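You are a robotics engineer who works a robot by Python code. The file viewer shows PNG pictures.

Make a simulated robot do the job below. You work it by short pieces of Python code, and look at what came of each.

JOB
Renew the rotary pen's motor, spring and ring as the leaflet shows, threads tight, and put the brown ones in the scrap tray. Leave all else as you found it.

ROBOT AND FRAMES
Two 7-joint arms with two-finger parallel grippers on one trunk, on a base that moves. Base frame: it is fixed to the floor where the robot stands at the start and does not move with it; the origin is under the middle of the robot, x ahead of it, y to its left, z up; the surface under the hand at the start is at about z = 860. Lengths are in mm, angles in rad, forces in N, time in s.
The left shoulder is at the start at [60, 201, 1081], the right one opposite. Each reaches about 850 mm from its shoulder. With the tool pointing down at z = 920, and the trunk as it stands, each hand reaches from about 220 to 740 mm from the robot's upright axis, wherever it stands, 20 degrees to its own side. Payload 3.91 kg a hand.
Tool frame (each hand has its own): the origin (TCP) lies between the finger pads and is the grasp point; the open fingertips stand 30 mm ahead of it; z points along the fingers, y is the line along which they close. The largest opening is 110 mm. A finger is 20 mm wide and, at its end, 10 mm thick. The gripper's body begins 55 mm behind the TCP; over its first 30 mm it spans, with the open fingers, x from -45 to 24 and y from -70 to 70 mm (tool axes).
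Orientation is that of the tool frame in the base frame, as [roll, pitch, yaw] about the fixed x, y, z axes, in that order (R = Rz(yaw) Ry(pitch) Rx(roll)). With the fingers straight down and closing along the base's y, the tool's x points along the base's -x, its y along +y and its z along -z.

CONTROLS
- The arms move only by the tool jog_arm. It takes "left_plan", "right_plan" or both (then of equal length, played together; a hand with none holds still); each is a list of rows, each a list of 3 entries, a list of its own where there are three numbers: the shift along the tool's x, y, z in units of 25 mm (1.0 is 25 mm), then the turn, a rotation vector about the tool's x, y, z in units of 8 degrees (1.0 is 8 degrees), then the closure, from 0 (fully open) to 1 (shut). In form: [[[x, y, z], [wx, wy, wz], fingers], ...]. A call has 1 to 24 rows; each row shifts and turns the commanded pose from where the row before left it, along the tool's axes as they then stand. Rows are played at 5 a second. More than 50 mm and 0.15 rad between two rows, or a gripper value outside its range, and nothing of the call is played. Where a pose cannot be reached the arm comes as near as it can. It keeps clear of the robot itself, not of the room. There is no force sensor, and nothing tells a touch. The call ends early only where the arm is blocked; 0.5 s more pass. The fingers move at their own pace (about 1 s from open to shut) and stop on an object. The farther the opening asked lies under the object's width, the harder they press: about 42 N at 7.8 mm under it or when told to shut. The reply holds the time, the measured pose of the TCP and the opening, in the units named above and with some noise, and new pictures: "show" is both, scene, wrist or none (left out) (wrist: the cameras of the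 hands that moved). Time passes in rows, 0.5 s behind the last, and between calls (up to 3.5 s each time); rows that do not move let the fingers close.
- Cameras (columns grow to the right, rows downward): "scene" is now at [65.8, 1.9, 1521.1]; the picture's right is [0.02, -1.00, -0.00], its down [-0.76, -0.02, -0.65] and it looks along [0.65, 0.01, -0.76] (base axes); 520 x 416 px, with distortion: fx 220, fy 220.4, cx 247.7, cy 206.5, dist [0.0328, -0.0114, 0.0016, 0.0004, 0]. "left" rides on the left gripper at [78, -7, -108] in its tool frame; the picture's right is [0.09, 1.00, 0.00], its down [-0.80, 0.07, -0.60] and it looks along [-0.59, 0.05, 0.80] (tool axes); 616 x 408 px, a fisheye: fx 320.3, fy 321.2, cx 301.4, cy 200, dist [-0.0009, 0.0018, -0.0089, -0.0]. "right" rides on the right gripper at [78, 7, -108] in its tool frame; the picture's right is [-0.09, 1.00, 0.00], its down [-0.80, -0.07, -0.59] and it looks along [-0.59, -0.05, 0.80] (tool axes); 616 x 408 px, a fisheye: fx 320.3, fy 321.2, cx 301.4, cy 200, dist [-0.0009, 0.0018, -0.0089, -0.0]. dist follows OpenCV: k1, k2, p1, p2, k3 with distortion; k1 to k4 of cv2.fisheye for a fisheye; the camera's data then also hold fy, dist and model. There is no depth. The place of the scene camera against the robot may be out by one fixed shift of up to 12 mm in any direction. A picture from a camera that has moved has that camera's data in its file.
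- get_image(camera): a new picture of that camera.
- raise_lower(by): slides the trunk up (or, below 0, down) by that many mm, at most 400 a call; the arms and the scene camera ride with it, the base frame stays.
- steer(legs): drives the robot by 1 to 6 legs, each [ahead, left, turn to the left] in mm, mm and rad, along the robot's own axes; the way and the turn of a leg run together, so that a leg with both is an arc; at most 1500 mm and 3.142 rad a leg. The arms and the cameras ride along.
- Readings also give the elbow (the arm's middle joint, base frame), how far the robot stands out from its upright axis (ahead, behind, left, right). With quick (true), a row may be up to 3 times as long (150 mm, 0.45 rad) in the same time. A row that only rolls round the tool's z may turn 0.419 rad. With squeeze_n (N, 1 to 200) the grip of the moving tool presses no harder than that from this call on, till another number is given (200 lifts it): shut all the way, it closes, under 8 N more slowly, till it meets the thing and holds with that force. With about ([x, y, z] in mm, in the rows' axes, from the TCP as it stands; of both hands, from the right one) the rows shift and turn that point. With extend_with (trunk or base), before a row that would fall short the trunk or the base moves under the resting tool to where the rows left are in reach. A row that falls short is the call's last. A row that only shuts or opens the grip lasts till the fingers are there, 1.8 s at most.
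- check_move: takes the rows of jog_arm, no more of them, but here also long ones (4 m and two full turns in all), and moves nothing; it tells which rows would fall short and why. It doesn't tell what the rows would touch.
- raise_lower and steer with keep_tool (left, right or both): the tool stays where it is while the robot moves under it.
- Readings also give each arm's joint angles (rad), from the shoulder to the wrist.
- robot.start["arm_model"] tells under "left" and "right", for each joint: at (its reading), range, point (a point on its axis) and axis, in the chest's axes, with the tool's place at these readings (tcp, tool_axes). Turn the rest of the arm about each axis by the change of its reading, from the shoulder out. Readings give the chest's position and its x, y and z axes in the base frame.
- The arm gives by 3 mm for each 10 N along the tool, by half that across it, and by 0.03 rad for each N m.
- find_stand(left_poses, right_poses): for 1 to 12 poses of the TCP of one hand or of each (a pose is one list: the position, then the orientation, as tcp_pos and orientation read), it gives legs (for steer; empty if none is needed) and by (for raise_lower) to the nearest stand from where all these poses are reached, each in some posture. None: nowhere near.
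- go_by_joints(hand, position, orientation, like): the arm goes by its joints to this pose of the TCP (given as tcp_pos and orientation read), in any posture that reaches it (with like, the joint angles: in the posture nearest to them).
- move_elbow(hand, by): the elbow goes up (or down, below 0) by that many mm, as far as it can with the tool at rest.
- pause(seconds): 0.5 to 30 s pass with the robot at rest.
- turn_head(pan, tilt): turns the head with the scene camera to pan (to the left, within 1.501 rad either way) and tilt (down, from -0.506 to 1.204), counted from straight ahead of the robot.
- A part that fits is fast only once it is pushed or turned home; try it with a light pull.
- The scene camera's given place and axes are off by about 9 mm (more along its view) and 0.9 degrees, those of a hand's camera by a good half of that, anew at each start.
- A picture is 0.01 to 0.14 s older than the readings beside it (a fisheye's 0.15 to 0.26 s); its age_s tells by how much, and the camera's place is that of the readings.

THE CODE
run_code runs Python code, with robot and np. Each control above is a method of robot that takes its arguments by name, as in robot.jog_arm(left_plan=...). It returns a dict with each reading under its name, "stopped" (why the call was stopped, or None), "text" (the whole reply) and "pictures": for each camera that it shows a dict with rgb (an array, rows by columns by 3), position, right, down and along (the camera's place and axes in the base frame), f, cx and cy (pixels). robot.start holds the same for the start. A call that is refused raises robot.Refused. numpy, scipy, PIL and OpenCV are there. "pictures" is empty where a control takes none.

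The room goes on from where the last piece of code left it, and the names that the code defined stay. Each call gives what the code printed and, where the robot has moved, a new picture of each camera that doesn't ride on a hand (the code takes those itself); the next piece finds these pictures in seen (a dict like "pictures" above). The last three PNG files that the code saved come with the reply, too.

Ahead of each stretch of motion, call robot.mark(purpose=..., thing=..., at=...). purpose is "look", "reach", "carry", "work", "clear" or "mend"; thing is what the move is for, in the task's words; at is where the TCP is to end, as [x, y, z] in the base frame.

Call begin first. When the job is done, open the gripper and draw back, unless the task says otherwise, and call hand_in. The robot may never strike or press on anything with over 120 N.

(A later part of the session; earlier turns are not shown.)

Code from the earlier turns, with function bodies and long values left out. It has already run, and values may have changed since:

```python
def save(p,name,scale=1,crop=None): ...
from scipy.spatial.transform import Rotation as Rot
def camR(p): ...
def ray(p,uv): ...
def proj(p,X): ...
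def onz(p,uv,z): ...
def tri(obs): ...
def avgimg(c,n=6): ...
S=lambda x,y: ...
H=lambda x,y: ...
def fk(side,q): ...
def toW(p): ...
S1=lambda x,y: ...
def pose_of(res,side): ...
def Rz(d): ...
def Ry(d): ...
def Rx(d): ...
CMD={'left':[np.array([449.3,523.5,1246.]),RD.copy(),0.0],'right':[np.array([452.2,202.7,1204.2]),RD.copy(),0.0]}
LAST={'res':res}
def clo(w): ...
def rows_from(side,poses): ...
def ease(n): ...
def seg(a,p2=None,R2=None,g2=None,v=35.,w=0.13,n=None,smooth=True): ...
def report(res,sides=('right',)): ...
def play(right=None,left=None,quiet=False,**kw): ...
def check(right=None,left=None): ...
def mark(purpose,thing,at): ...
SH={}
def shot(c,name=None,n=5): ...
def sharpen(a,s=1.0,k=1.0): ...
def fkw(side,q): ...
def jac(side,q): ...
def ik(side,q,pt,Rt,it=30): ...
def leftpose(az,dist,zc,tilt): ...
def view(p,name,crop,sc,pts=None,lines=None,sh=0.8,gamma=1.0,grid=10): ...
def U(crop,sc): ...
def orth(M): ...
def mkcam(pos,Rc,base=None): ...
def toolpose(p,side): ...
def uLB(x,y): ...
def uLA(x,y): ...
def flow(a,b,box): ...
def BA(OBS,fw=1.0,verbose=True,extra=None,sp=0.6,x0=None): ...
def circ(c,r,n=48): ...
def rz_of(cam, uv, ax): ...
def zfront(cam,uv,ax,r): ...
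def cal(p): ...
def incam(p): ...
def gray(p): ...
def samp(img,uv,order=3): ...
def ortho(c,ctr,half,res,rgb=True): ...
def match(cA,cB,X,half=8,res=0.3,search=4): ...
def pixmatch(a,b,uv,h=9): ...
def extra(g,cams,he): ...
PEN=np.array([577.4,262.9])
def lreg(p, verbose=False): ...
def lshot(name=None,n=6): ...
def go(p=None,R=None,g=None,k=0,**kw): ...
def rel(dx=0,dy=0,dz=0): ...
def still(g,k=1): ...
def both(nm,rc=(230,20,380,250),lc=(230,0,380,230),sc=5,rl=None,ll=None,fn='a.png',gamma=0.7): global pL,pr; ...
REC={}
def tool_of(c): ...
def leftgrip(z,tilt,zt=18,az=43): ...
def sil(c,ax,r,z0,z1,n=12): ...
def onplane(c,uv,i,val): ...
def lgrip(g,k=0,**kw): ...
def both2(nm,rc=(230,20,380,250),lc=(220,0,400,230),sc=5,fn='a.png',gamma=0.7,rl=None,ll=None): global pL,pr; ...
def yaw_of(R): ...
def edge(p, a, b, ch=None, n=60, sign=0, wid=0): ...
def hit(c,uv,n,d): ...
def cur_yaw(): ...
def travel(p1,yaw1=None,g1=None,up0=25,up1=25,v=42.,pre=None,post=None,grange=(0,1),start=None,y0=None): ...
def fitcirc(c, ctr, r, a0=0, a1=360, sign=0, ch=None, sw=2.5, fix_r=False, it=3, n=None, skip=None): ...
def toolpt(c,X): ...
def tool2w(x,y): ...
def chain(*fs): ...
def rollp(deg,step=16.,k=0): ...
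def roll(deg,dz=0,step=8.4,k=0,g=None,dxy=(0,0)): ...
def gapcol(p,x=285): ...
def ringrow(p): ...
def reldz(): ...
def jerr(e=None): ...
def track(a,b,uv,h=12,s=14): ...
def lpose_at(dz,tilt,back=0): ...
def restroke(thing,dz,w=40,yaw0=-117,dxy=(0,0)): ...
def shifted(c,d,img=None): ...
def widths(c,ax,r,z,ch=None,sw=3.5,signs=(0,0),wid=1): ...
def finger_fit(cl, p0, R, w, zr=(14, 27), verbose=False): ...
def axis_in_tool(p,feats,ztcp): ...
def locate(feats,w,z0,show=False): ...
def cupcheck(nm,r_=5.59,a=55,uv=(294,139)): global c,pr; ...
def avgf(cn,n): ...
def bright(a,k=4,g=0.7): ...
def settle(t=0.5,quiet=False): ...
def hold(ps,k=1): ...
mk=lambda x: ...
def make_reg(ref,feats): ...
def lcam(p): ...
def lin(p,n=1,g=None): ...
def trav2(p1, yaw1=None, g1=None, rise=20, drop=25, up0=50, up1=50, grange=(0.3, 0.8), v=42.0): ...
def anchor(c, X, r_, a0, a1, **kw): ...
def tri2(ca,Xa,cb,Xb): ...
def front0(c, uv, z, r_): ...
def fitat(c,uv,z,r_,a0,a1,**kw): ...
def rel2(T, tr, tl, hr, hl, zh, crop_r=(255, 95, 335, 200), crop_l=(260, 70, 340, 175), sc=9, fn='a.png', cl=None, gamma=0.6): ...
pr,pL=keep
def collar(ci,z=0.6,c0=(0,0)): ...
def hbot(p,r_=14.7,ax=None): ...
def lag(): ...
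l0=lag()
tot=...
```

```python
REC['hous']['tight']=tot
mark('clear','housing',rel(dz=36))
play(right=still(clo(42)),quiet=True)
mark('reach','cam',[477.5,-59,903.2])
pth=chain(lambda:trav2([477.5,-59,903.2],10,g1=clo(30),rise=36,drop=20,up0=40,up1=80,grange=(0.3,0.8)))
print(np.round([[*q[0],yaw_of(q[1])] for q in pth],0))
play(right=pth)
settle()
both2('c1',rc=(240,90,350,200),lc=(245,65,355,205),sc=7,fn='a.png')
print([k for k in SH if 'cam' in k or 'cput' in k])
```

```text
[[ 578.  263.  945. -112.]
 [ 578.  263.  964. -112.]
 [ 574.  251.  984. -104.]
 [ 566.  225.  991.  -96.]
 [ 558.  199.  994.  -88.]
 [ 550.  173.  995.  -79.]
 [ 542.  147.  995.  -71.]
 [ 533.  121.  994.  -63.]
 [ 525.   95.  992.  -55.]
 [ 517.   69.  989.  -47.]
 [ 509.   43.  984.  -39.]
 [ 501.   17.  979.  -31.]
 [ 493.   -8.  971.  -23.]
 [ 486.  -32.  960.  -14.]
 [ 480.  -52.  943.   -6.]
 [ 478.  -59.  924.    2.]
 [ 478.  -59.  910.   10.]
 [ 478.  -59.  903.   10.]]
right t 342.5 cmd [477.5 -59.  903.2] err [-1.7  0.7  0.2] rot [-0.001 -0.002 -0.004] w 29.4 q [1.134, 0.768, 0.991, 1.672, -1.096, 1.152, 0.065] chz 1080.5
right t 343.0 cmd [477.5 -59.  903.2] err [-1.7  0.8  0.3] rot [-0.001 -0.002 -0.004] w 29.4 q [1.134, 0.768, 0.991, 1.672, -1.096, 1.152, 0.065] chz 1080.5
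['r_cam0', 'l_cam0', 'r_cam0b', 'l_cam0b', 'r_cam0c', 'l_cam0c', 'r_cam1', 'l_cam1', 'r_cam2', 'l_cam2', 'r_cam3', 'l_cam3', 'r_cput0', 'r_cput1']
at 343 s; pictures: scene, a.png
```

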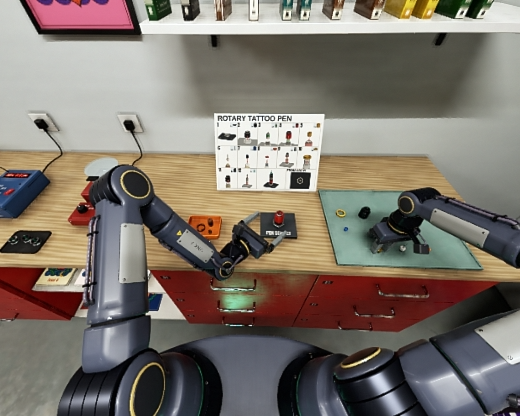

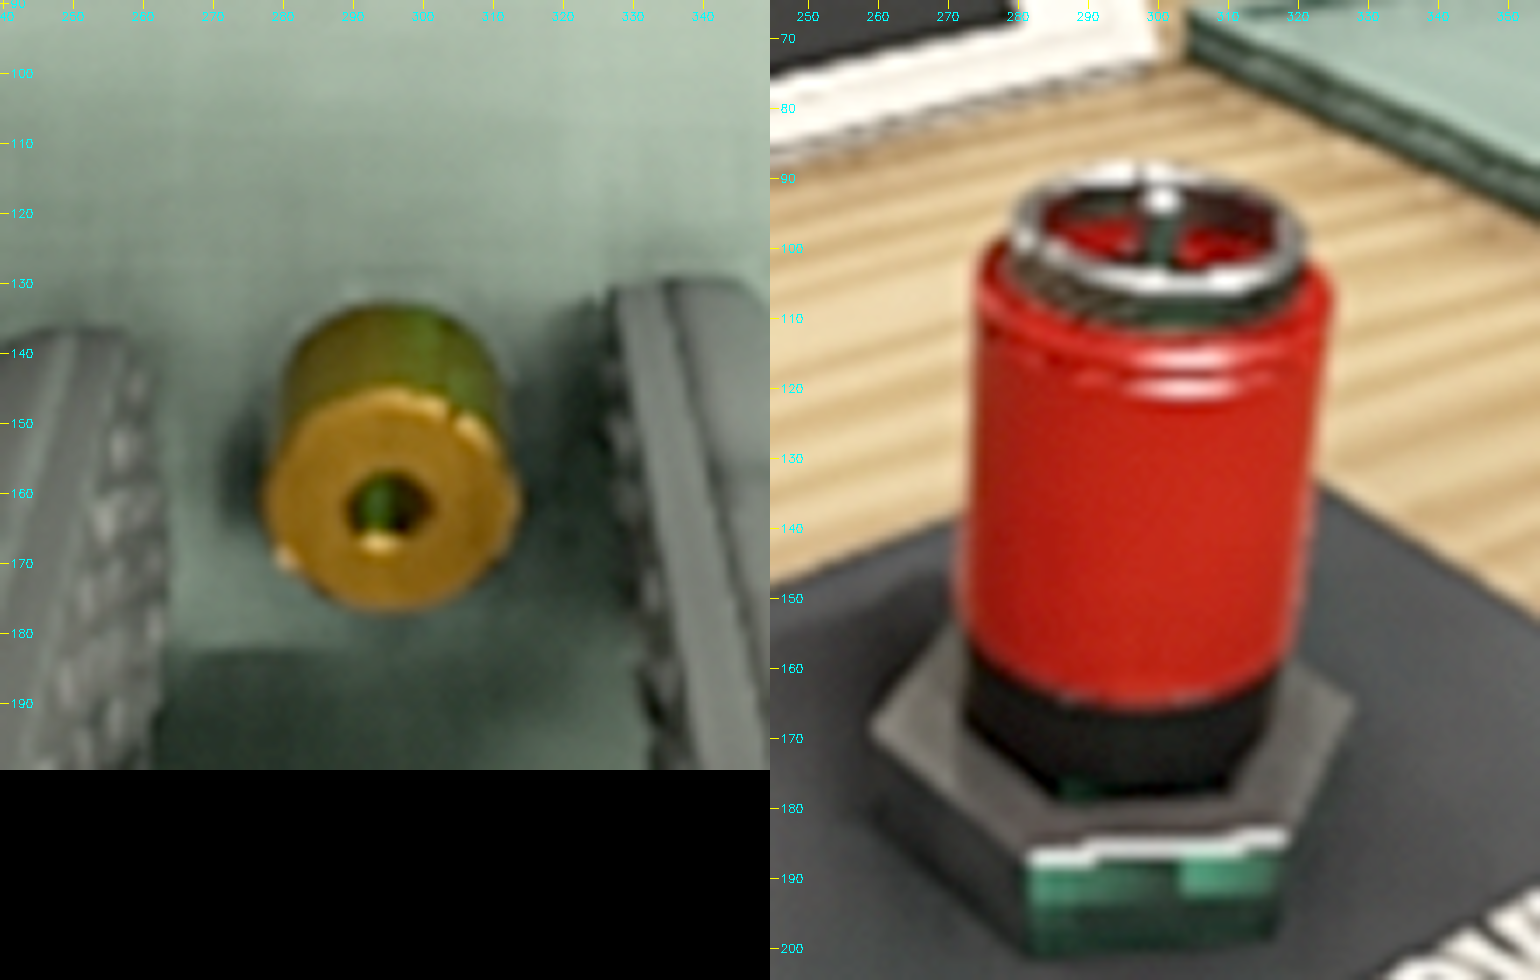

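```python
ci=incam(pr);f=fitcirc(ci,onz(ci,(295.5,161.5),21.5),2.6,0,350,sign=1);print(f,fitcirc(ci,onz(ci,(295.5,161.5),21.5),8,80,280,sign=-1,ch=(1,0,-1)))
dd=tool2w(*f[0][:2])
play(right=chain(lambda:seg(CMD['right'],rel(dd[0],dd[1],0),None,clo(22),n=1),lambda:still(1.0)),squeeze_n=15)
mark('carry','cam',[578,263.2,995])
pth=chain(lambda:trav2([578,263.2,995],143,rise=12,drop=6,up0=90,up1=25))
print(np.round([[*q[0],yaw_of(q[1])] for q in pth],0))
play(right=pth)
settle()
both2('c2',rc=(245,85,345,195),lc=(250,15,350,125),sc=8,fn='a.png')
```

```text
(array([-0.701,  0.37 , 21.5  ]), 2.555129062212131, 0.16) (array([-0.55 ,  0.409, 21.5  ]), 7.940199293850336, 0.15)
right t 344.9 cmd [478.1 -58.5 903.2] err [-1.9  1.6 -0.2] rot [-0.     0.004 -0.003] w 14.9 q [1.127, 0.77, 0.988, 1.667, -1.093, 1.159, 0.065] chz 1080.5
[[ 478.  -59.  912.   10.]
 [ 479.  -56.  930.   18.]
 [ 484.  -40.  950.   27.]
 [ 491.  -18.  965.   35.]
 [ 498.    5.  976.   43.]
 [ 506.   30.  985.   52.]
 [ 513.   55.  991.   60.]
 [ 521.   80.  997.   68.]
 [ 529.  105. 1002.   76.]
 [ 537.  130. 1005.   85.]
 [ 545.  156. 1008.   93.]
 [ 553.  182. 1010.  101.]
 [ 561.  207. 1011.  110.]
 [ 569.  233. 1010.  118.]
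 [ 575.  252. 1008.  126.]
 [ 578.  263. 1002.  135.]
 [ 578.  263.  995.  143.]]
right t 348.8 cmd [578.  263.2 995. ] err [-1.4  2.9  1.3] rot [0.002 0.001 0.   ] w 14.9 q [0.316, 1.107, 1.183, 1.365, -1.239, 1.604, -1.583] chz 1081.7
right t 349.3 cmd [578.  263.2 995. ] err [-1.3  2.7  1.4] rot [ 0.001  0.002 -0.004] w 14.9 q [0.316, 1.105, 1.183, 1.365, -1.239, 1.602, -1.58] chz 1081.7
at 349 s; pictures: scene, a.png
```

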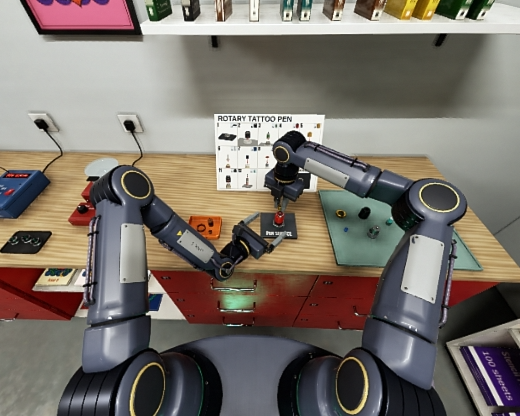

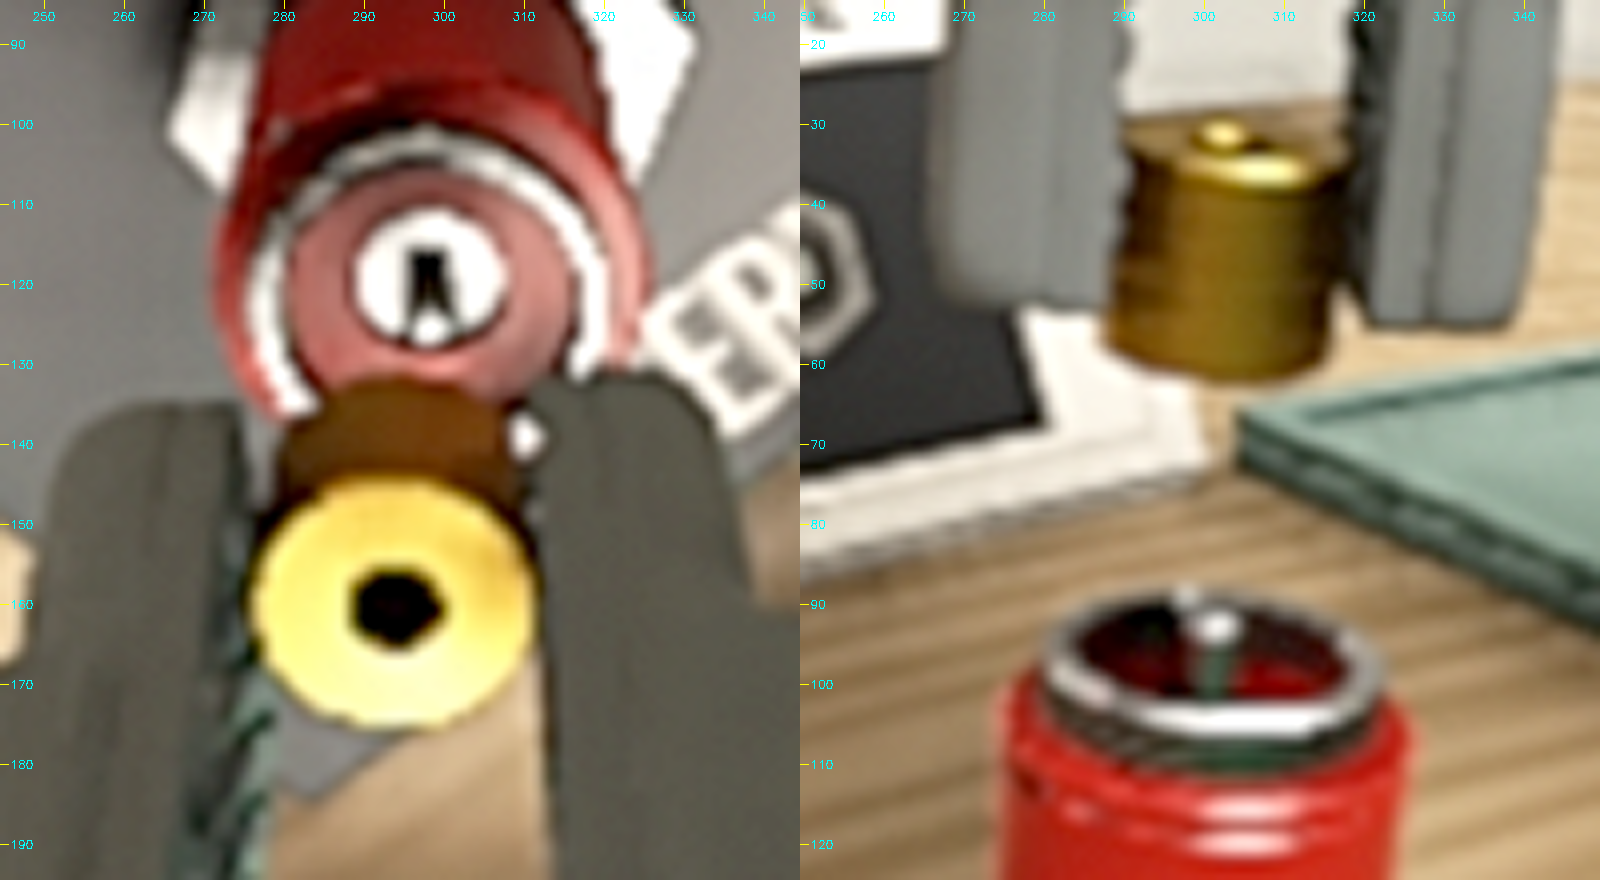

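```python
D=rel2([*PEN,936.2],((298,100.7),12.2,-110,110,dict(sign=-1)),((303,106.5),12.2,-70,70,dict(sign=-1)),((294,131.5),7.8,-55,55,dict(sign=1)),((304,62.3),7.8,-70,70,dict(sign=1)),960,crop_r=(255,85,335,190),crop_l=(260,20,340,125))
def anch(c_,T,t_):
    f=fitat(c_,t_[0],T[2],*t_[1:4],**t_[4]);return shifted(c_,np.array(T)-f[0])
T=np.array([*PEN,936.2])
cr2=anch(cal(pr),T,((298,100.7),12.2,-110,110,dict(sign=-1)));cl2=anch(lcam(pL),T,((303,106.5),12.2,-70,70,dict(sign=-1)))
print('shaft tip',tri2(cr2,onz(cr2,(298,125.3),939),cl2,onz(cl2,(301.3,92.5),939))[0]-T)
print('hole',fitcirc(cr2,[*PEN,932.2],5,0,350,sign=-1)[0]-T)
f=fitcirc(cr2,onz(cr2,(294,160),975),2.6,0,350,sign=1);g=fitcirc(cr2,onz(cr2,(294,160),975),7.8,-70,70,sign=-1);print(f[0]-T,f[1],g[0]-T,g[1])
```

```text
shift [ 0.65 -2.05  0.  ] fit 12.2 0.26 held [-0.23  2.29 23.8 ] 7.8 0.16
shift [ 1.19 -0.78  0.  ] fit 12.2 0.09 held [-0.2   2.17 23.8 ] 7.8 0.18
held - target [-0.24  2.25 23.83] res [0.03 0.03]
shaft tip [0.05  0.063 2.945]
hole [ 0.472 -0.493 -4.   ]
[ 0.033  2.254 38.8  ] 2.6826724587892863 [ 0.327  2.086 38.8  ] 7.4607086317734925
at 349 s; pictures: a.png
```

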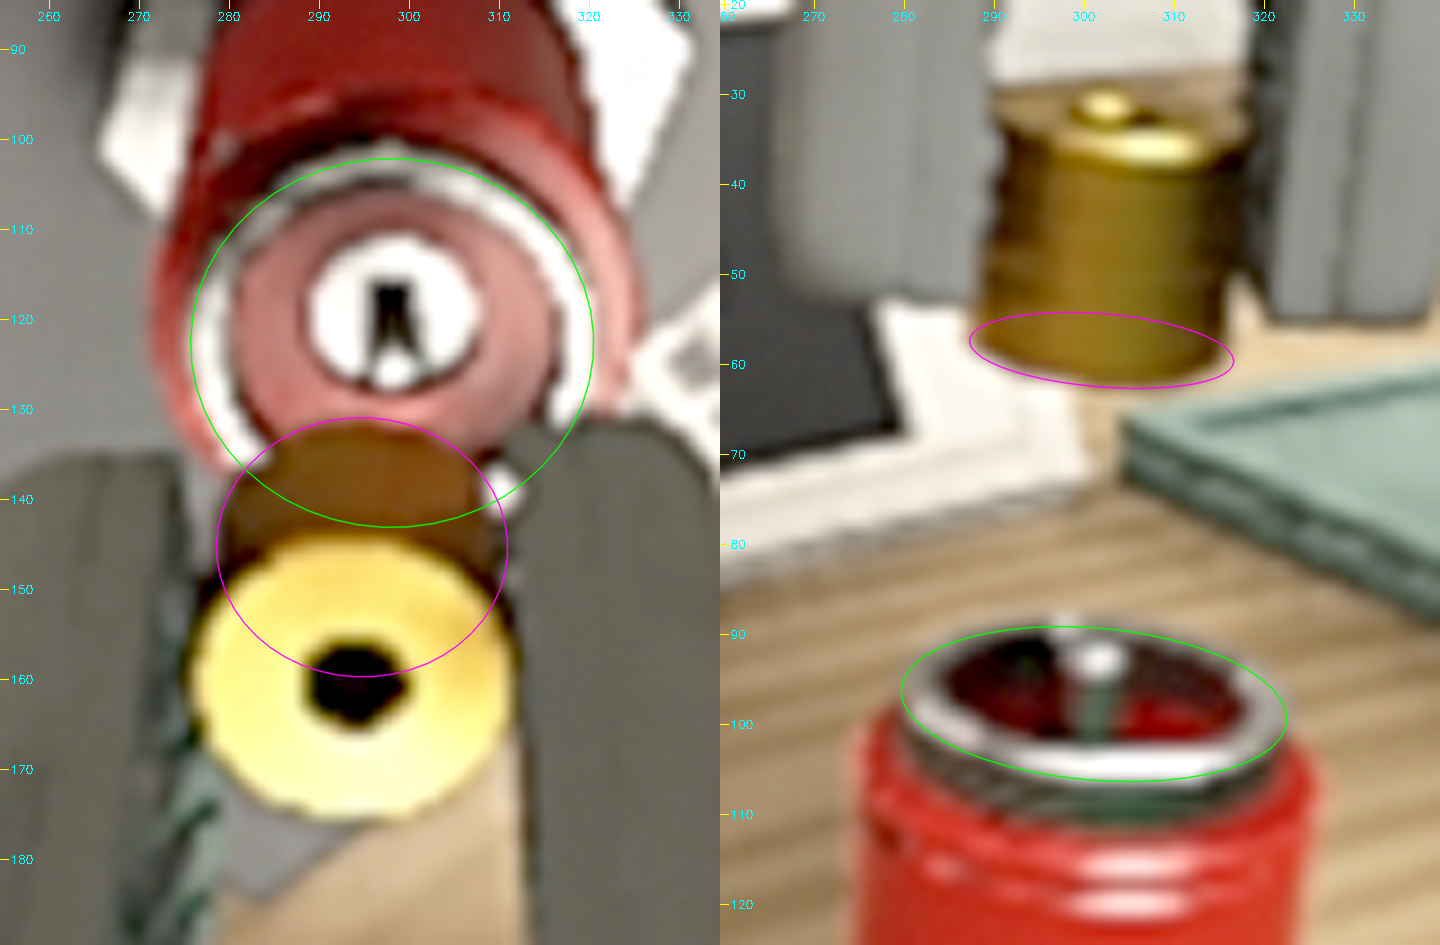

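```python
go(rel(0.2,-2.2,-18.3),n=3)
settle()
both2('c3',rc=(245,85,345,195),lc=(250,35,350,145),sc=8,fn='b.png')
D=rel2([*PEN,936.2],((294.5,114),12.2,-80,80,dict(sign=-1,sw=4)),((303,106.5),12.2,-70,70,dict(sign=-1)),((294,131.5),7.8,-55,55,dict(sign=1)),((302,93),7.8,-70,70,dict(sign=0,sw=3)),941.7,crop_r=(255,85,335,190),crop_l=(260,40,340,145))
```

```text
right t 350.2 cmd [578.2 261.  976.7] err [-0.6  1.1 -0.5] rot [ 0.001  0.002 -0.006] w 14.9 q [0.342, 1.138, 1.182, 1.388, -1.274, 1.58, -1.573] chz 1081.5
right t 350.7 cmd [578.2 261.  976.7] err [-0.6  1.1 -0.2] rot [ 0.001  0.002 -0.006] w 14.9 q [0.342, 1.136, 1.182, 1.388, -1.272, 1.58, -1.573] chz 1081.5
shift [-0.21 -0.45  0.  ] fit 12.2 0.31 held [0.53 0.22 5.5 ] 7.8 1.62
shift [ 1.24 -0.7   0.  ] fit 12.2 0.07 held [-0.06 -0.75  5.5 ] 7.8 0.18
held - target [ 0.17 -0.2   5.59] res [0.55 0.55]
at 351 s; pictures: scene, b.png, a.png
```

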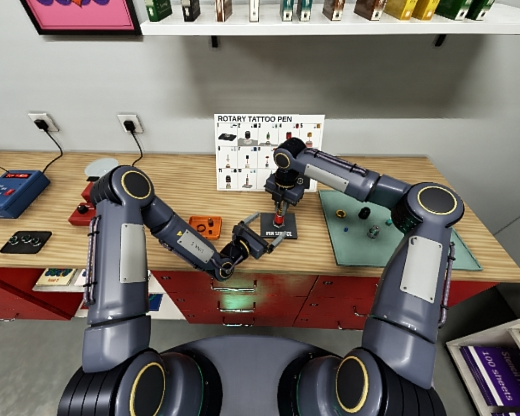

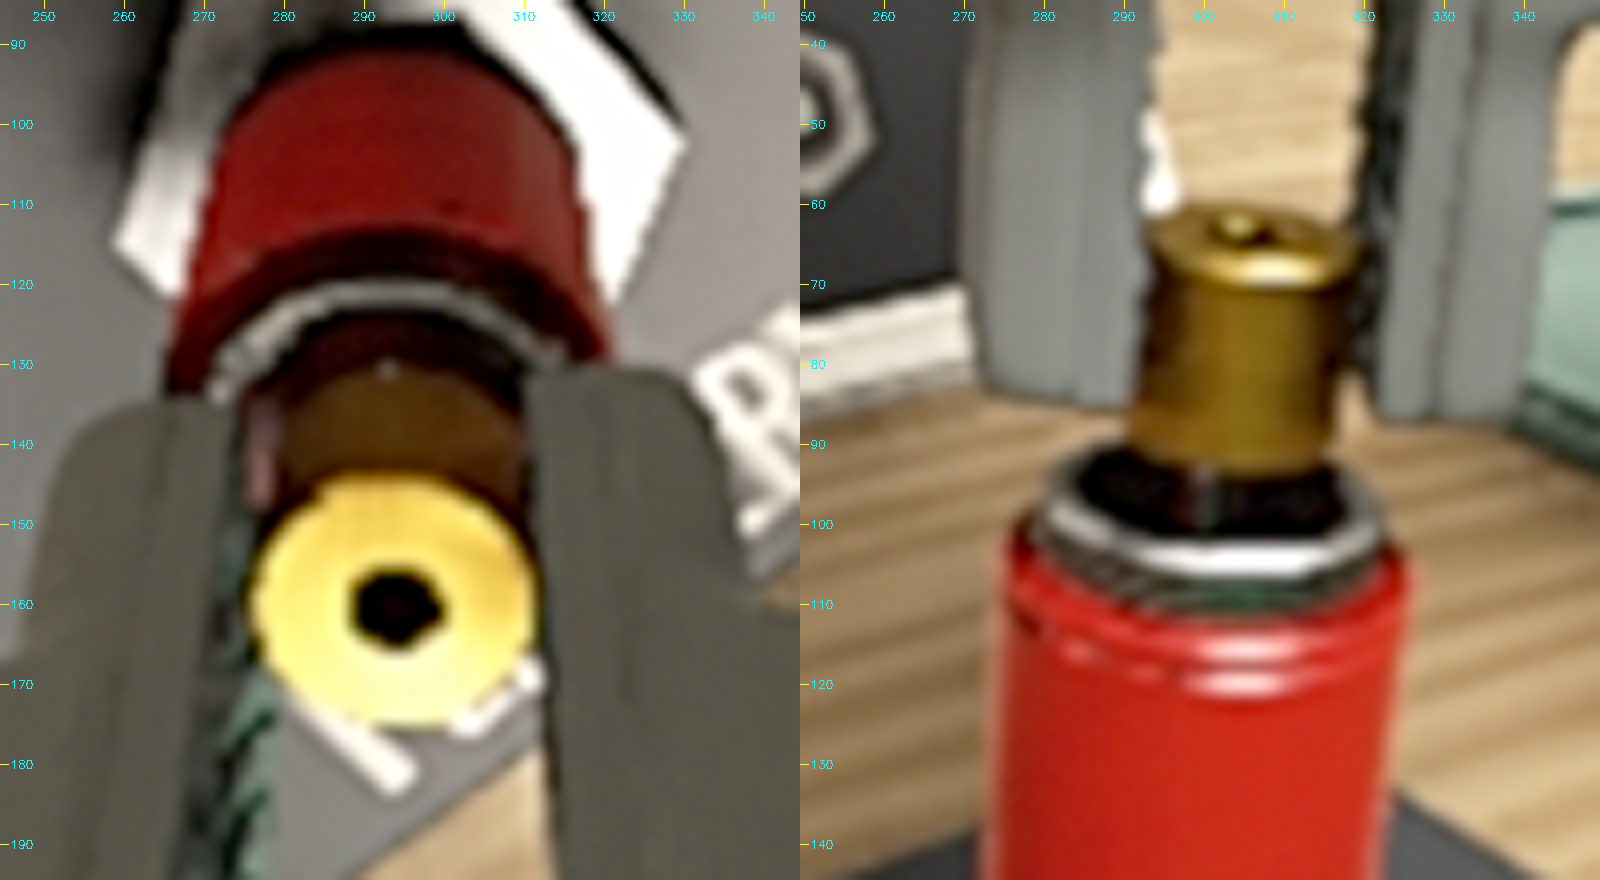

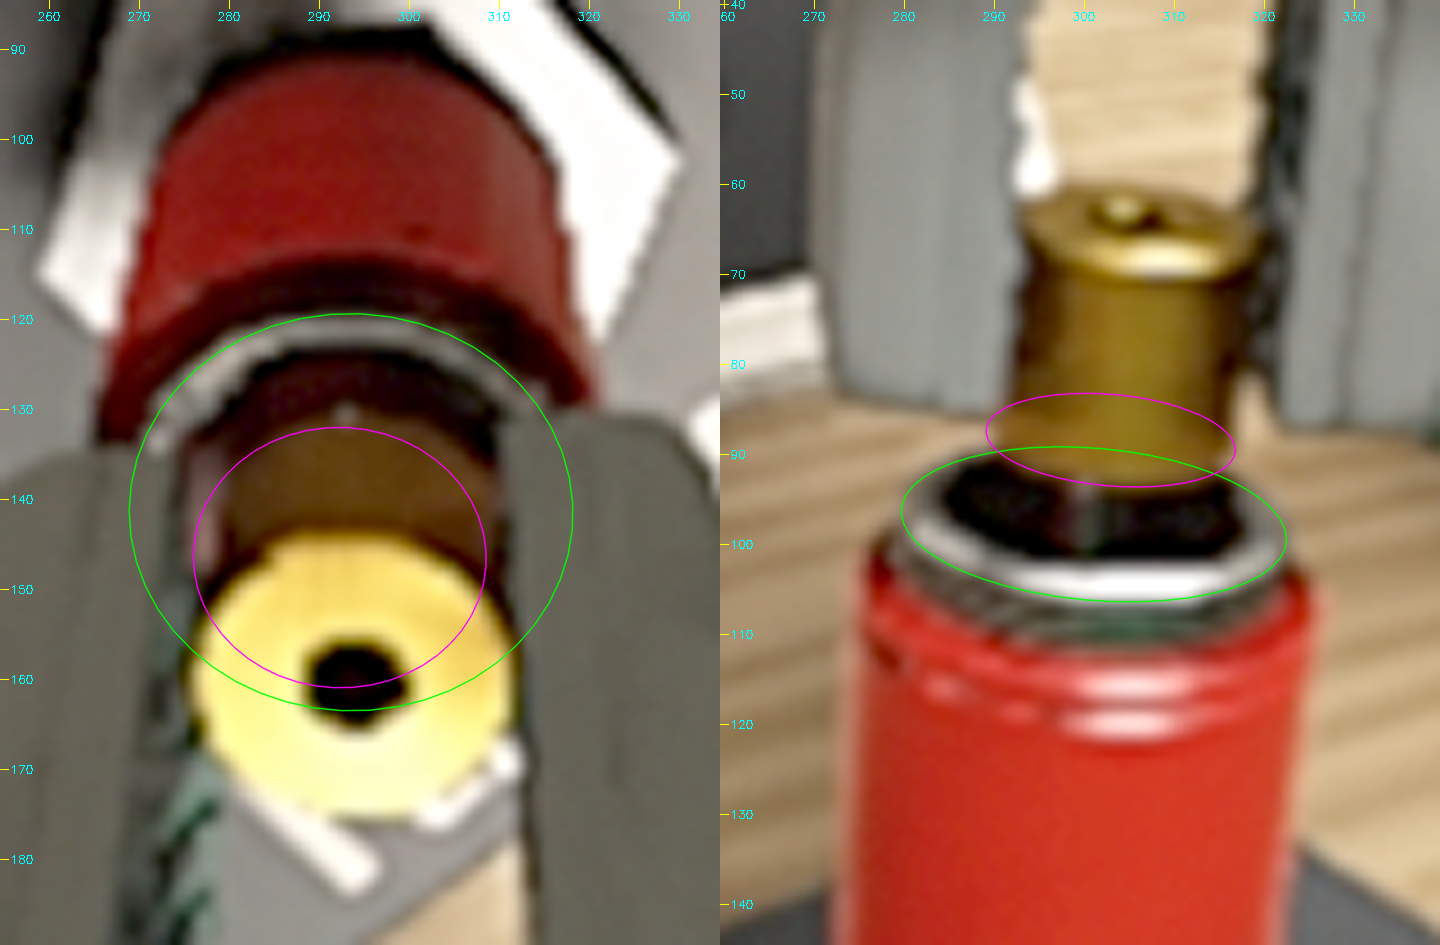

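```python
def rel2(T,tr,tl,hr,hl,zh,crop_r=(255,85,335,190),crop_l=(260,40,340,145),sc=9,fn='a.png',cl=None,gamma=0.6):
    global HPX,CS
    T=np.array(T,float);cr=cal(pr);cl=cl or lcam(pL);cs=[];Xs=[];L=[]
    for i,(c_,t_,h_) in enumerate(((cr,tr,hr),(cl,tl,hl))):
        if t_[0]=='px': f=(onz(c_,t_[1],T[2]),t_[2],0)
        else: f=fitat(c_,t_[0],T[2],*t_[1:4],**t_[4])
        c2=shifted(c_,T-f[0])
        if h_[0]=='px': g=(onz(c2,h_[1],zh),h_[2],0)
        else: g=fitat(c2,h_[0],zh,*h_[1:4],**h_[4])
        if i==0: HPX=tuple(proj(c2,g[0]))
        cs.append(c2);Xs.append(g[0])
        print('shift',(T-f[0]).round(2),'fit',round(f[1],2),f[2],'held',(g[0]-T).round(2),round(g[1],2),g[2])
        L.append([proj(c2,circ(T,f[1])),(proj(c2,circ(g[0],g[1])),(255,0,255))])
    X,res=tri2(cs[0],Xs[0],cs[1],Xs[1]);print('held - target',(X-T).round(2),'res',res,'HPX',np.round(HPX,2));CS=cs
    a=view(pr,None,crop_r,sc,gamma=gamma,lines=L[0]);b=view(pL,None,crop_l,sc,gamma=gamma,lines=L[1])
    h=max(a.shape[0],b.shape[0]);pad=lambda z:np.vstack([z,np.zeros((h-z.shape[0],z.shape[1],3),np.uint8)])
    save(np.hstack([pad(a),pad(b)]),fn);return X-T
D=rel2([*PEN,936.2],((294.5,119.3),12.2,-70,70,dict(sign=-1)),((303,106.5),12.2,-70,70,dict(sign=-1)),((294,130.5),7.8,-55,55,dict(sign=-1,ch=(1,1,-1))),((304,94),7.8,-60,60,dict(sign=-1)),941.7)
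keep=(pr,pL);pr,pL=SH['r_c2'],SH['l_c2']
rel2([*PEN,936.2],((298,100.7),12.2,-110,110,dict(sign=-1)),((303,106.5),12.2,-70,70,dict(sign=-1)),((294,131.5),7.8,-55,55,dict(sign=1)),((304,62.3),7.8,-70,70,dict(sign=1)),960,fn='b.png')
pr,pL=keep
D=rel2([*PEN,936.2],((294.5,119.3),12.2,-70,70,dict(sign=-1)),((303,106.5),12.2,-70,70,dict(sign=-1)),('px',HPX,7.8),((304,94),7.8,-60,60,dict(sign=-1)),941.7,fn='b.png')
```

```text
shift [-0.18 -0.53  0.  ] fit 12.2 0.29 held [ 0.36 -1.18  5.5 ] 7.8 0.14
shift [ 1.24 -0.7   0.  ] fit 12.2 0.07 held [-0.08 -0.8   5.5 ] 7.8 0.14
held - target [ 0.27 -1.13  5.31] res [0.02 0.02] HPX [294.56 145.39]
shift [ 0.65 -2.05  0.  ] fit 12.2 0.26 held [-0.23  2.29 23.8 ] 7.8 0.16
shift [ 1.19 -0.78  0.  ] fit 12.2 0.09 held [-0.2   2.17 23.8 ] 7.8 0.18
held - target [-0.24  2.25 23.83] res [0.03 0.03] HPX [294.73 145.64]
shift [-0.18 -0.53  0.  ] fit 12.2 0.29 held [ 0.21 -1.15  5.5 ] 7.8 0
shift [ 1.24 -0.7   0.  ] fit 12.2 0.07 held [-0.08 -0.8   5.5 ] 7.8 0.14
held - target [ 0.17 -1.08  5.35] res [0.02 0.02] HPX [294.73 145.64]
at 351 s; pictures: a.png, b.png
```

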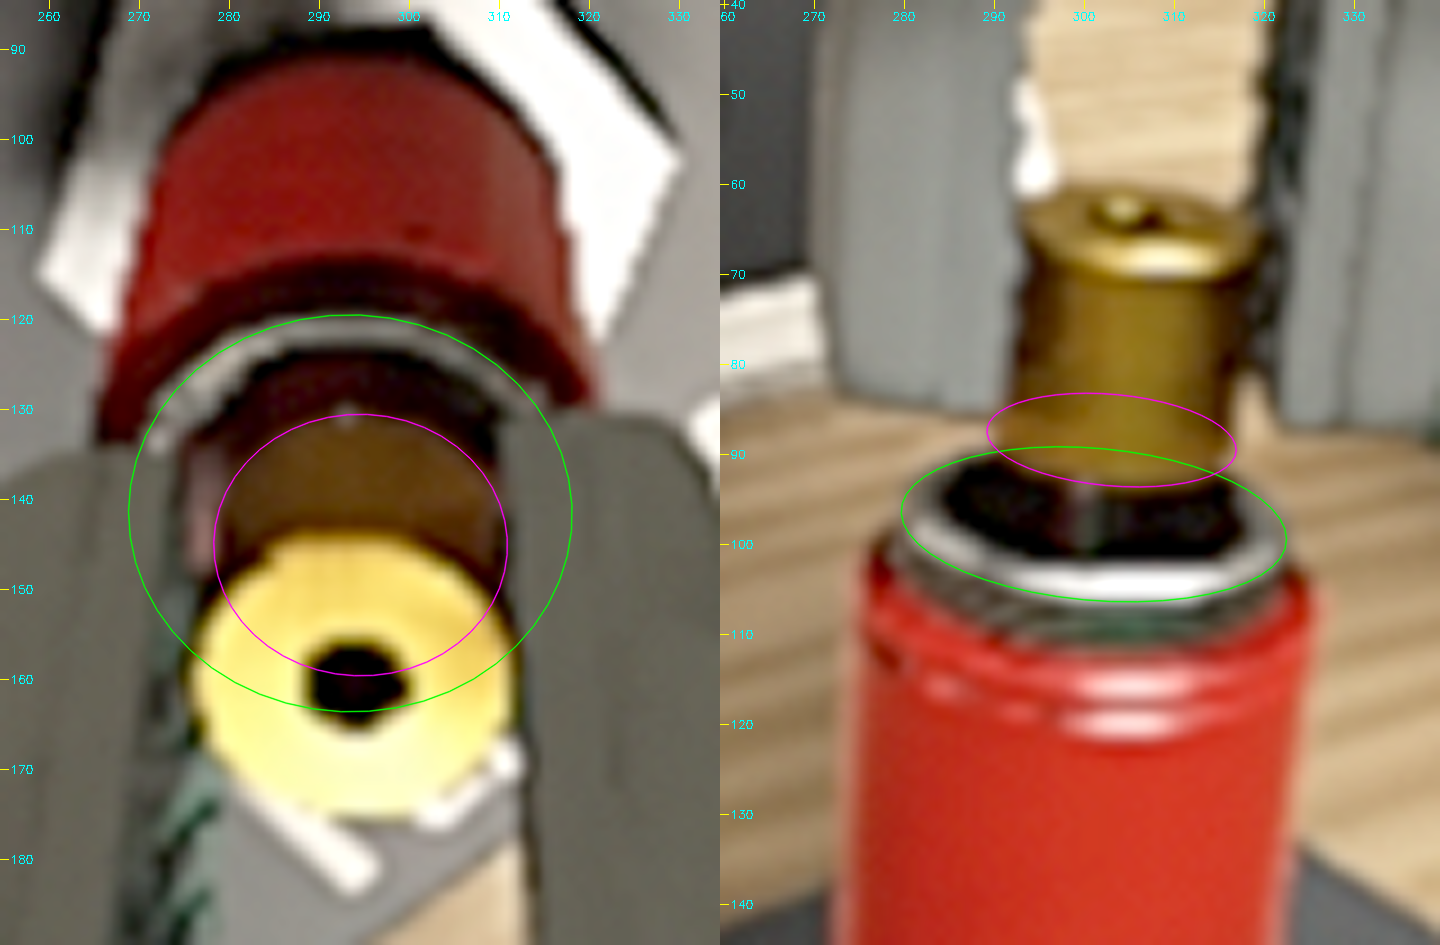

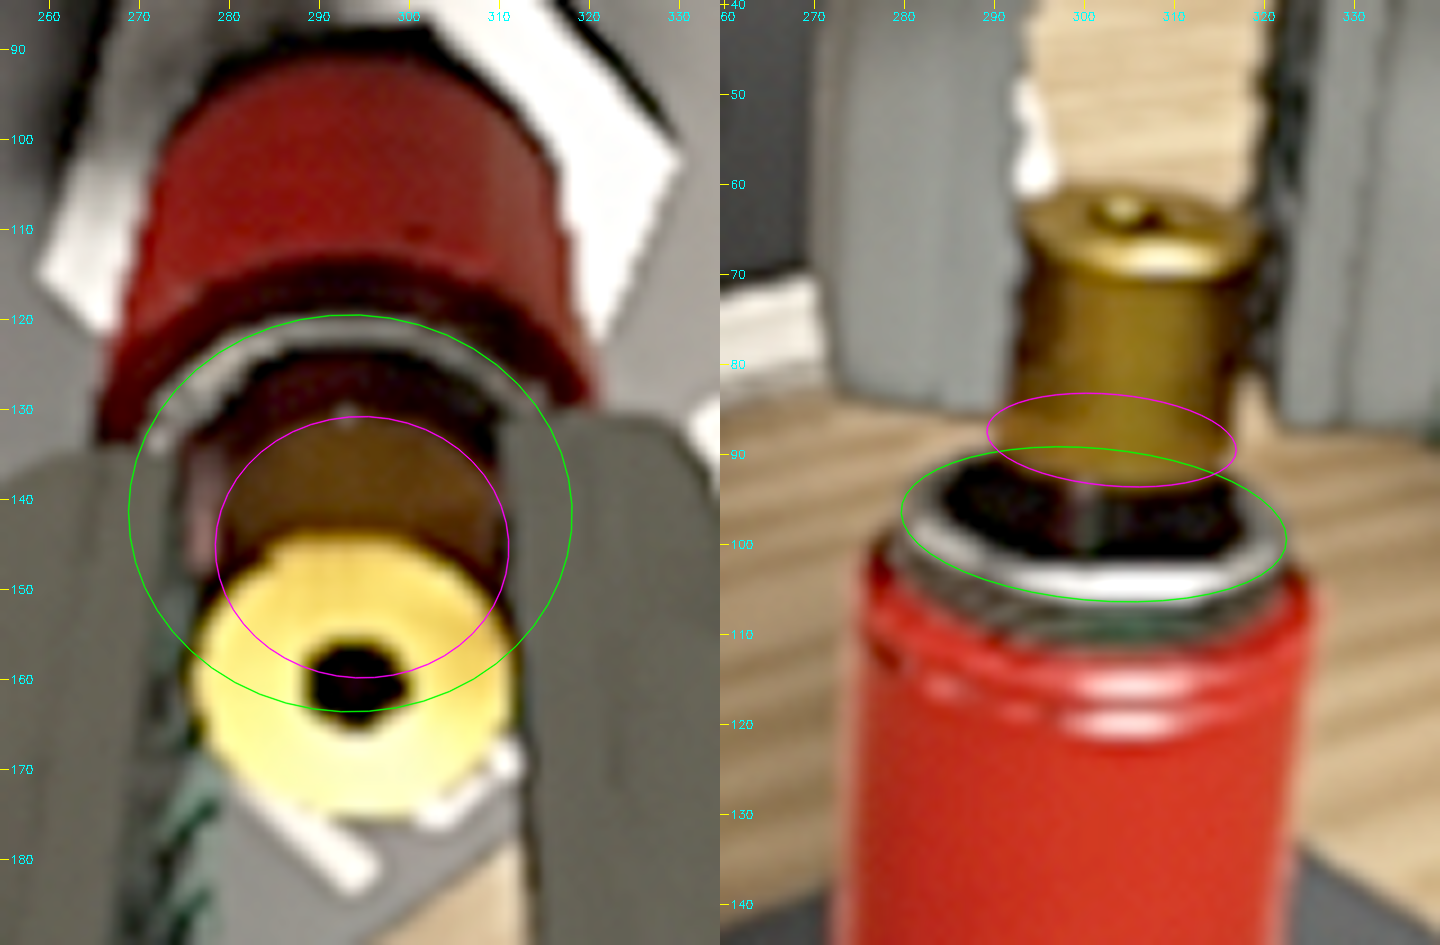

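```python
play(right=chain(lambda:lin(rel(-0.2,0.95,-0.5)),lambda:seg(CMD['right'],rel(0,0,-4.7),n=3)))
both2('c4',rc=(245,85,345,195),lc=(250,35,350,145),sc=8,fn='b.png')
```

```text
right t 351.7 cmd [578.  262.  971.5] err [-0.4  1.6 -0.8] rot [ 0.001  0.002 -0.006] w 14.9 q [0.342, 1.143, 1.175, 1.393, -1.278, 1.569, -1.567] chz 1081.5
at 352 s; pictures: scene, b.png
```

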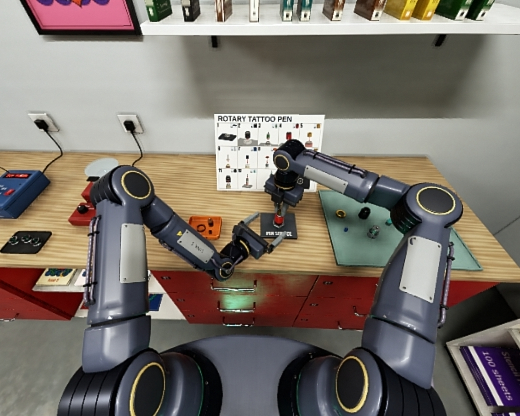

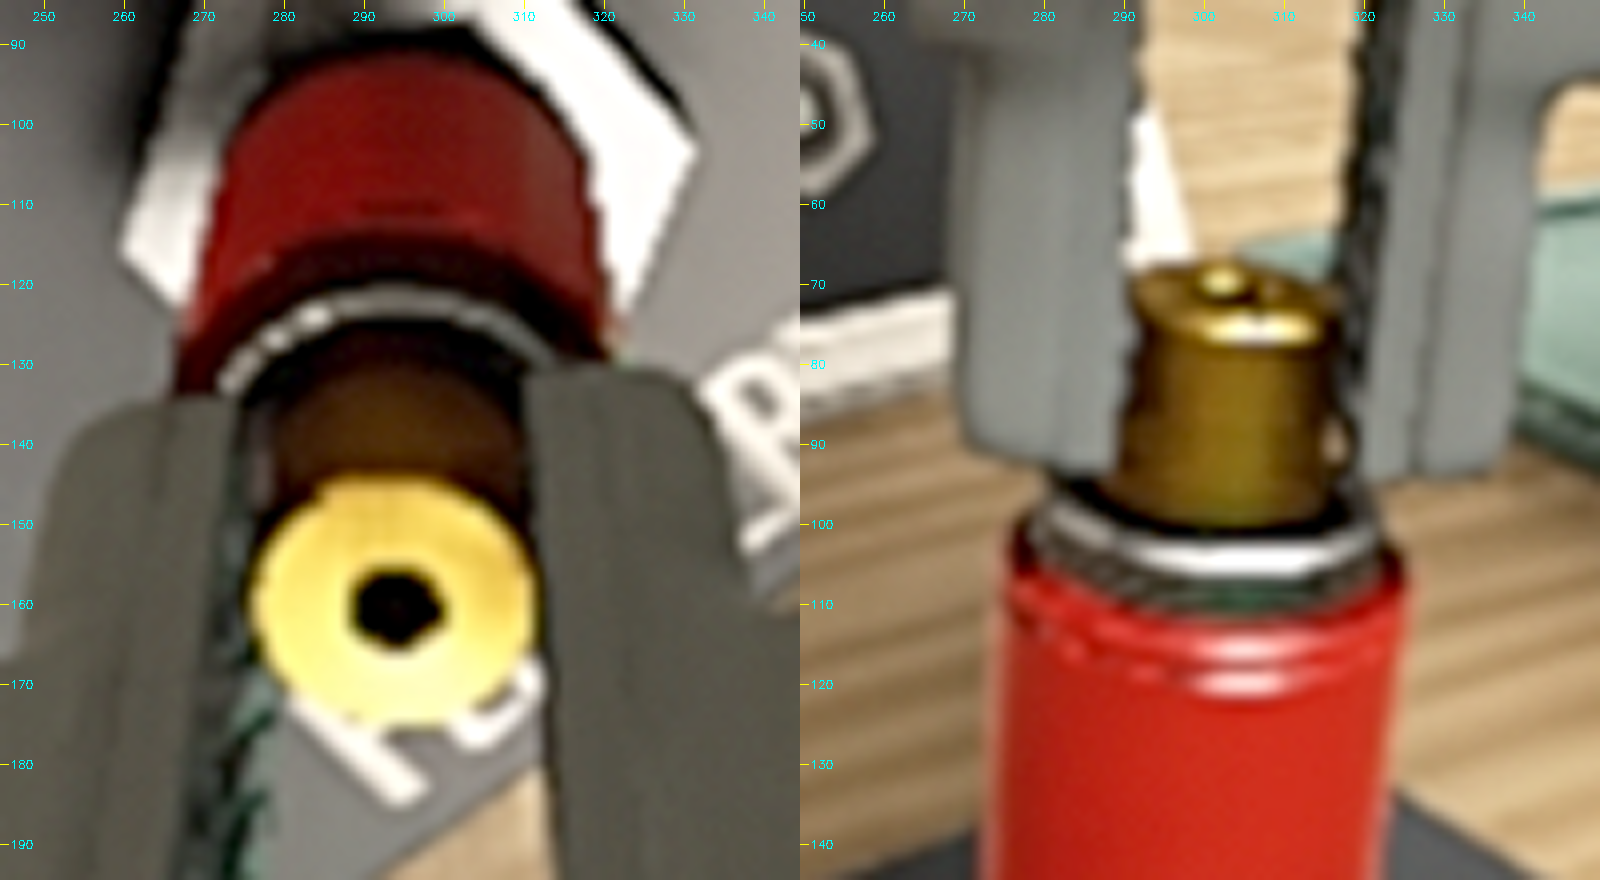

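```python
go(rel(0,0,-4.8),n=2)
settle()
both2('c5',rc=(245,85,345,195),lc=(250,35,350,145),sc=8,fn='b.png')
save(np.hstack([view(SH[k],None,(260,45,340,135),9,gamma=0.7) for k in ('l_cam0c','l_c5')]),'a.png')
print(SH['l_cam0c']['cmd'][0])
```

```text
right t 352.5 cmd [578.  262.  966.7] err [-1.4  0.4  0.9] rot [ 0.002  0.001 -0.006] w 14.9 q [0.346, 1.147, 1.169, 1.396, -1.281, 1.562, -1.567] chz 1081.5
right t 353.0 cmd [578.  262.  966.7] err [-1.3  0.3  0.9] rot [ 0.001  0.002 -0.006] w 14.9 q [0.346, 1.147, 1.169, 1.396, -1.281, 1.562, -1.567] chz 1081.5
[566.355 272.82  921.307]
at 353 s; pictures: scene, b.png, a.png
```

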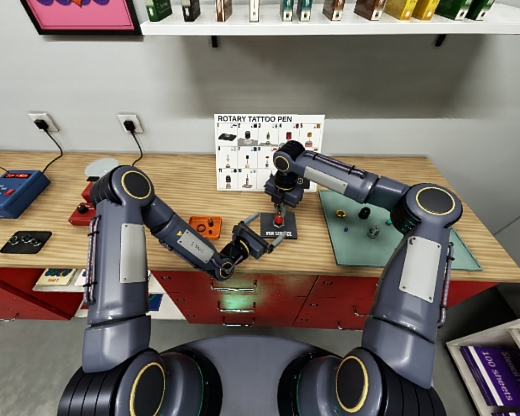

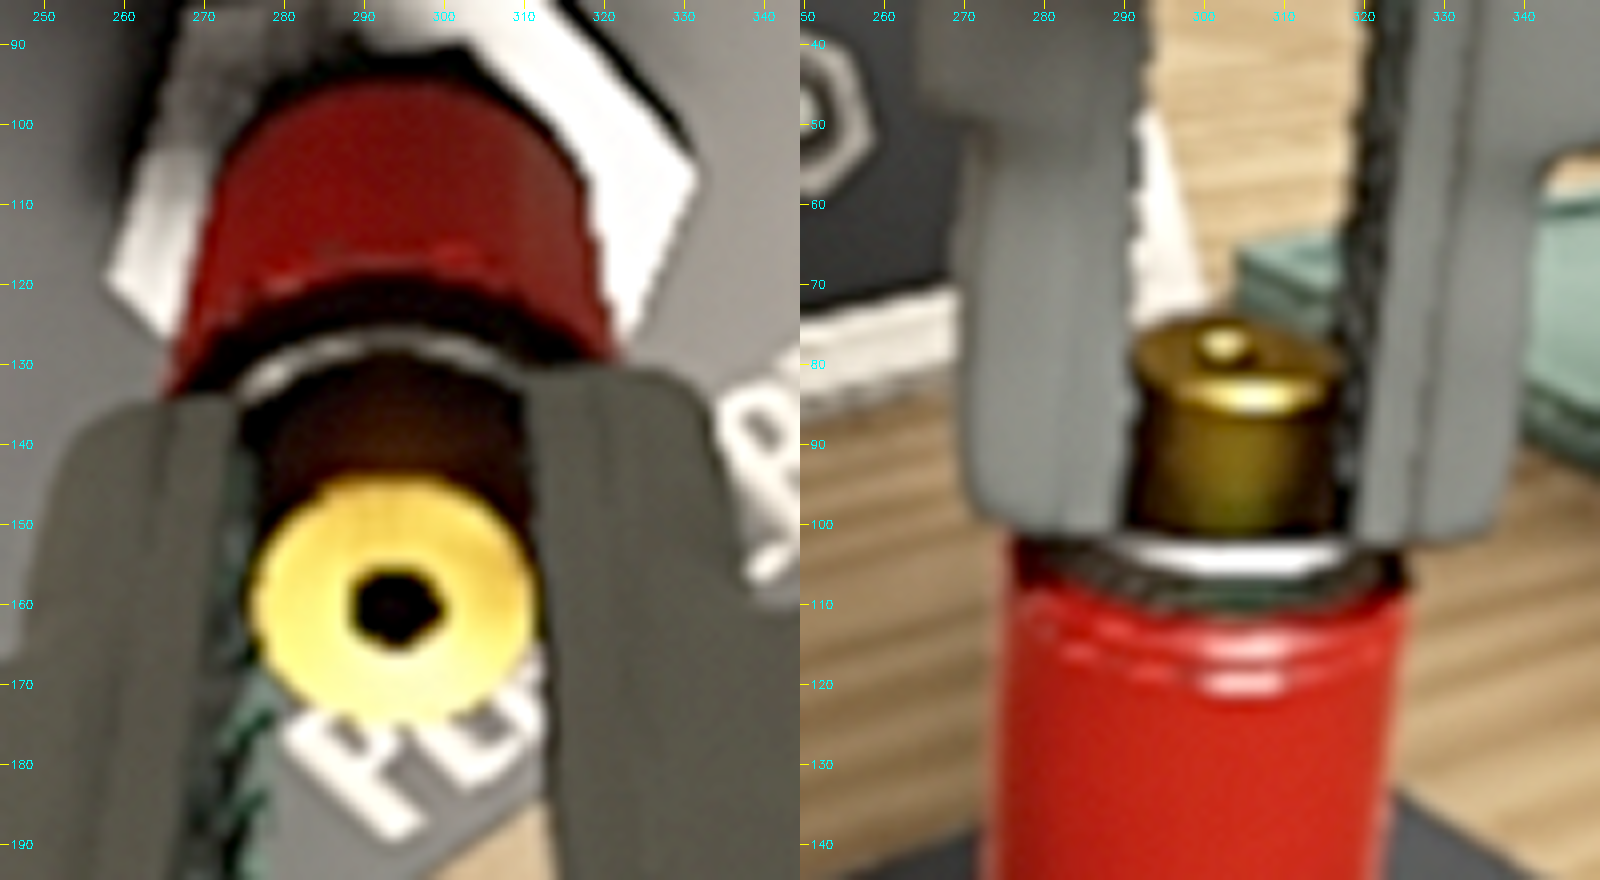

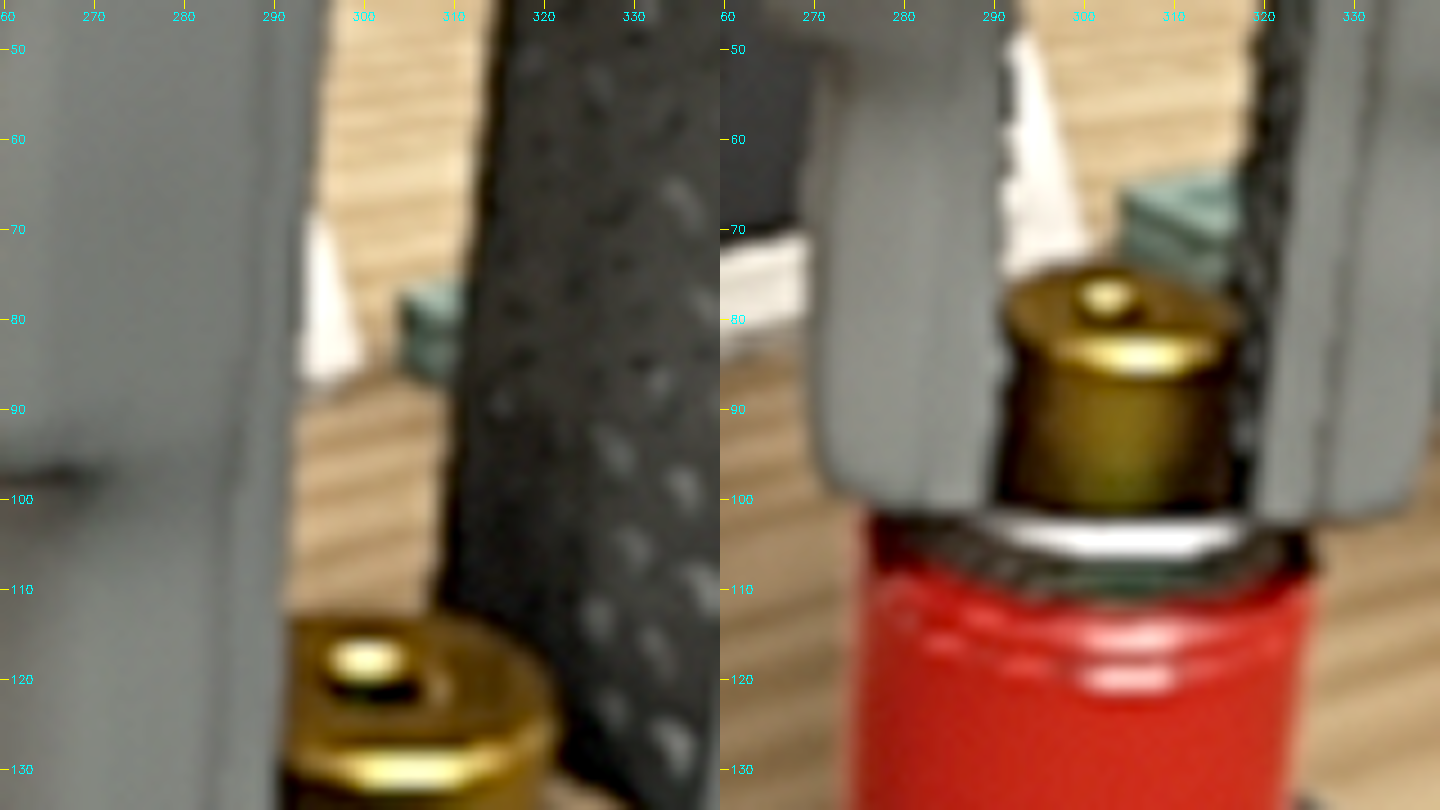

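```python
cl=lcam(pL);print(rz_of(cl,(304,79.3),PEN))
mark('clear','cam',rel(dz=14))
play(right=chain(lambda:lin(rel(0,0.3,0.8),g=clo(20)),lambda:still(clo(28))),quiet=True)
mark('reach','plunger',[482.5,-134.8,906.3])
pth=chain(lambda:trav2([482.5,-134.8,906.5],143,g1=clo(30),rise=14,drop=30,up0=35,up1=70))
print(np.round([[*q[0],yaw_of(q[1])] for q in pth],0))
check(right=pth)
```

```text
(1.1154467687590426, 946.7684643801948)
[[ 578.  262.  980.  143.]
 [ 573.  243.  993.  143.]
 [ 565.  207.  999.  143.]
 [ 556.  170. 1001.  143.]
 [ 547.  133. 1001.  143.]
 [ 538.   96. 1000.  143.]
 [ 529.   59.  998.  143.]
 [ 520.   22.  995.  143.]
 [ 511.  -15.  990.  143.]
 [ 503.  -51.  983.  143.]
 [ 494.  -87.  974.  143.]
 [ 486. -121.  958.  143.]
 [ 482. -135.  935.  143.]
 [ 482. -135.  916.  143.]
 [ 482. -135.  906.  143.]]
every row is in reach
at 354 s; pictures: scene
```

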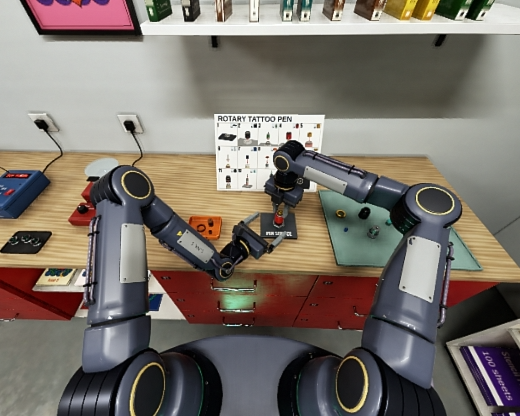

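```python
pth=chain(lambda:trav2([482.5,-134.8,906.5],143,g1=clo(30),rise=24,drop=32,up0=25,up1=70))
play(right=pth)
settle()
both2('p1',rc=(240,100,350,220),lc=(255,55,345,135),sc=8,fn='a.png')
print([k for k in SH if 'pl' in k or 'pput' in k])
```

```text
right t 357.7 cmd [ 482.5 -134.8  906.5] err [-1.1  1.3  1.5] rot [-0.    -0.001  0.001] w 30.1 q [1.311, 1.016, 1.326, 1.471, -1.342, 1.44, -2.396] chz 1081.8
right t 358.2 cmd [ 482.5 -134.8  906.5] err [-2.2  0.6  0.8] rot [-0.    -0.001  0.001] w 30.1 q [1.311, 1.018, 1.326, 1.473, -1.342, 1.44, -2.396] chz 1081.8
['r_pl0', 'l_pl0', 'r_pl1', 'l_pl1', 'r_pl2', 'l_pl2', 'r_pput0', 'r_pput1', 'r_pput2', 'r_pput3']
at 358 s; pictures: scene, a.png
```

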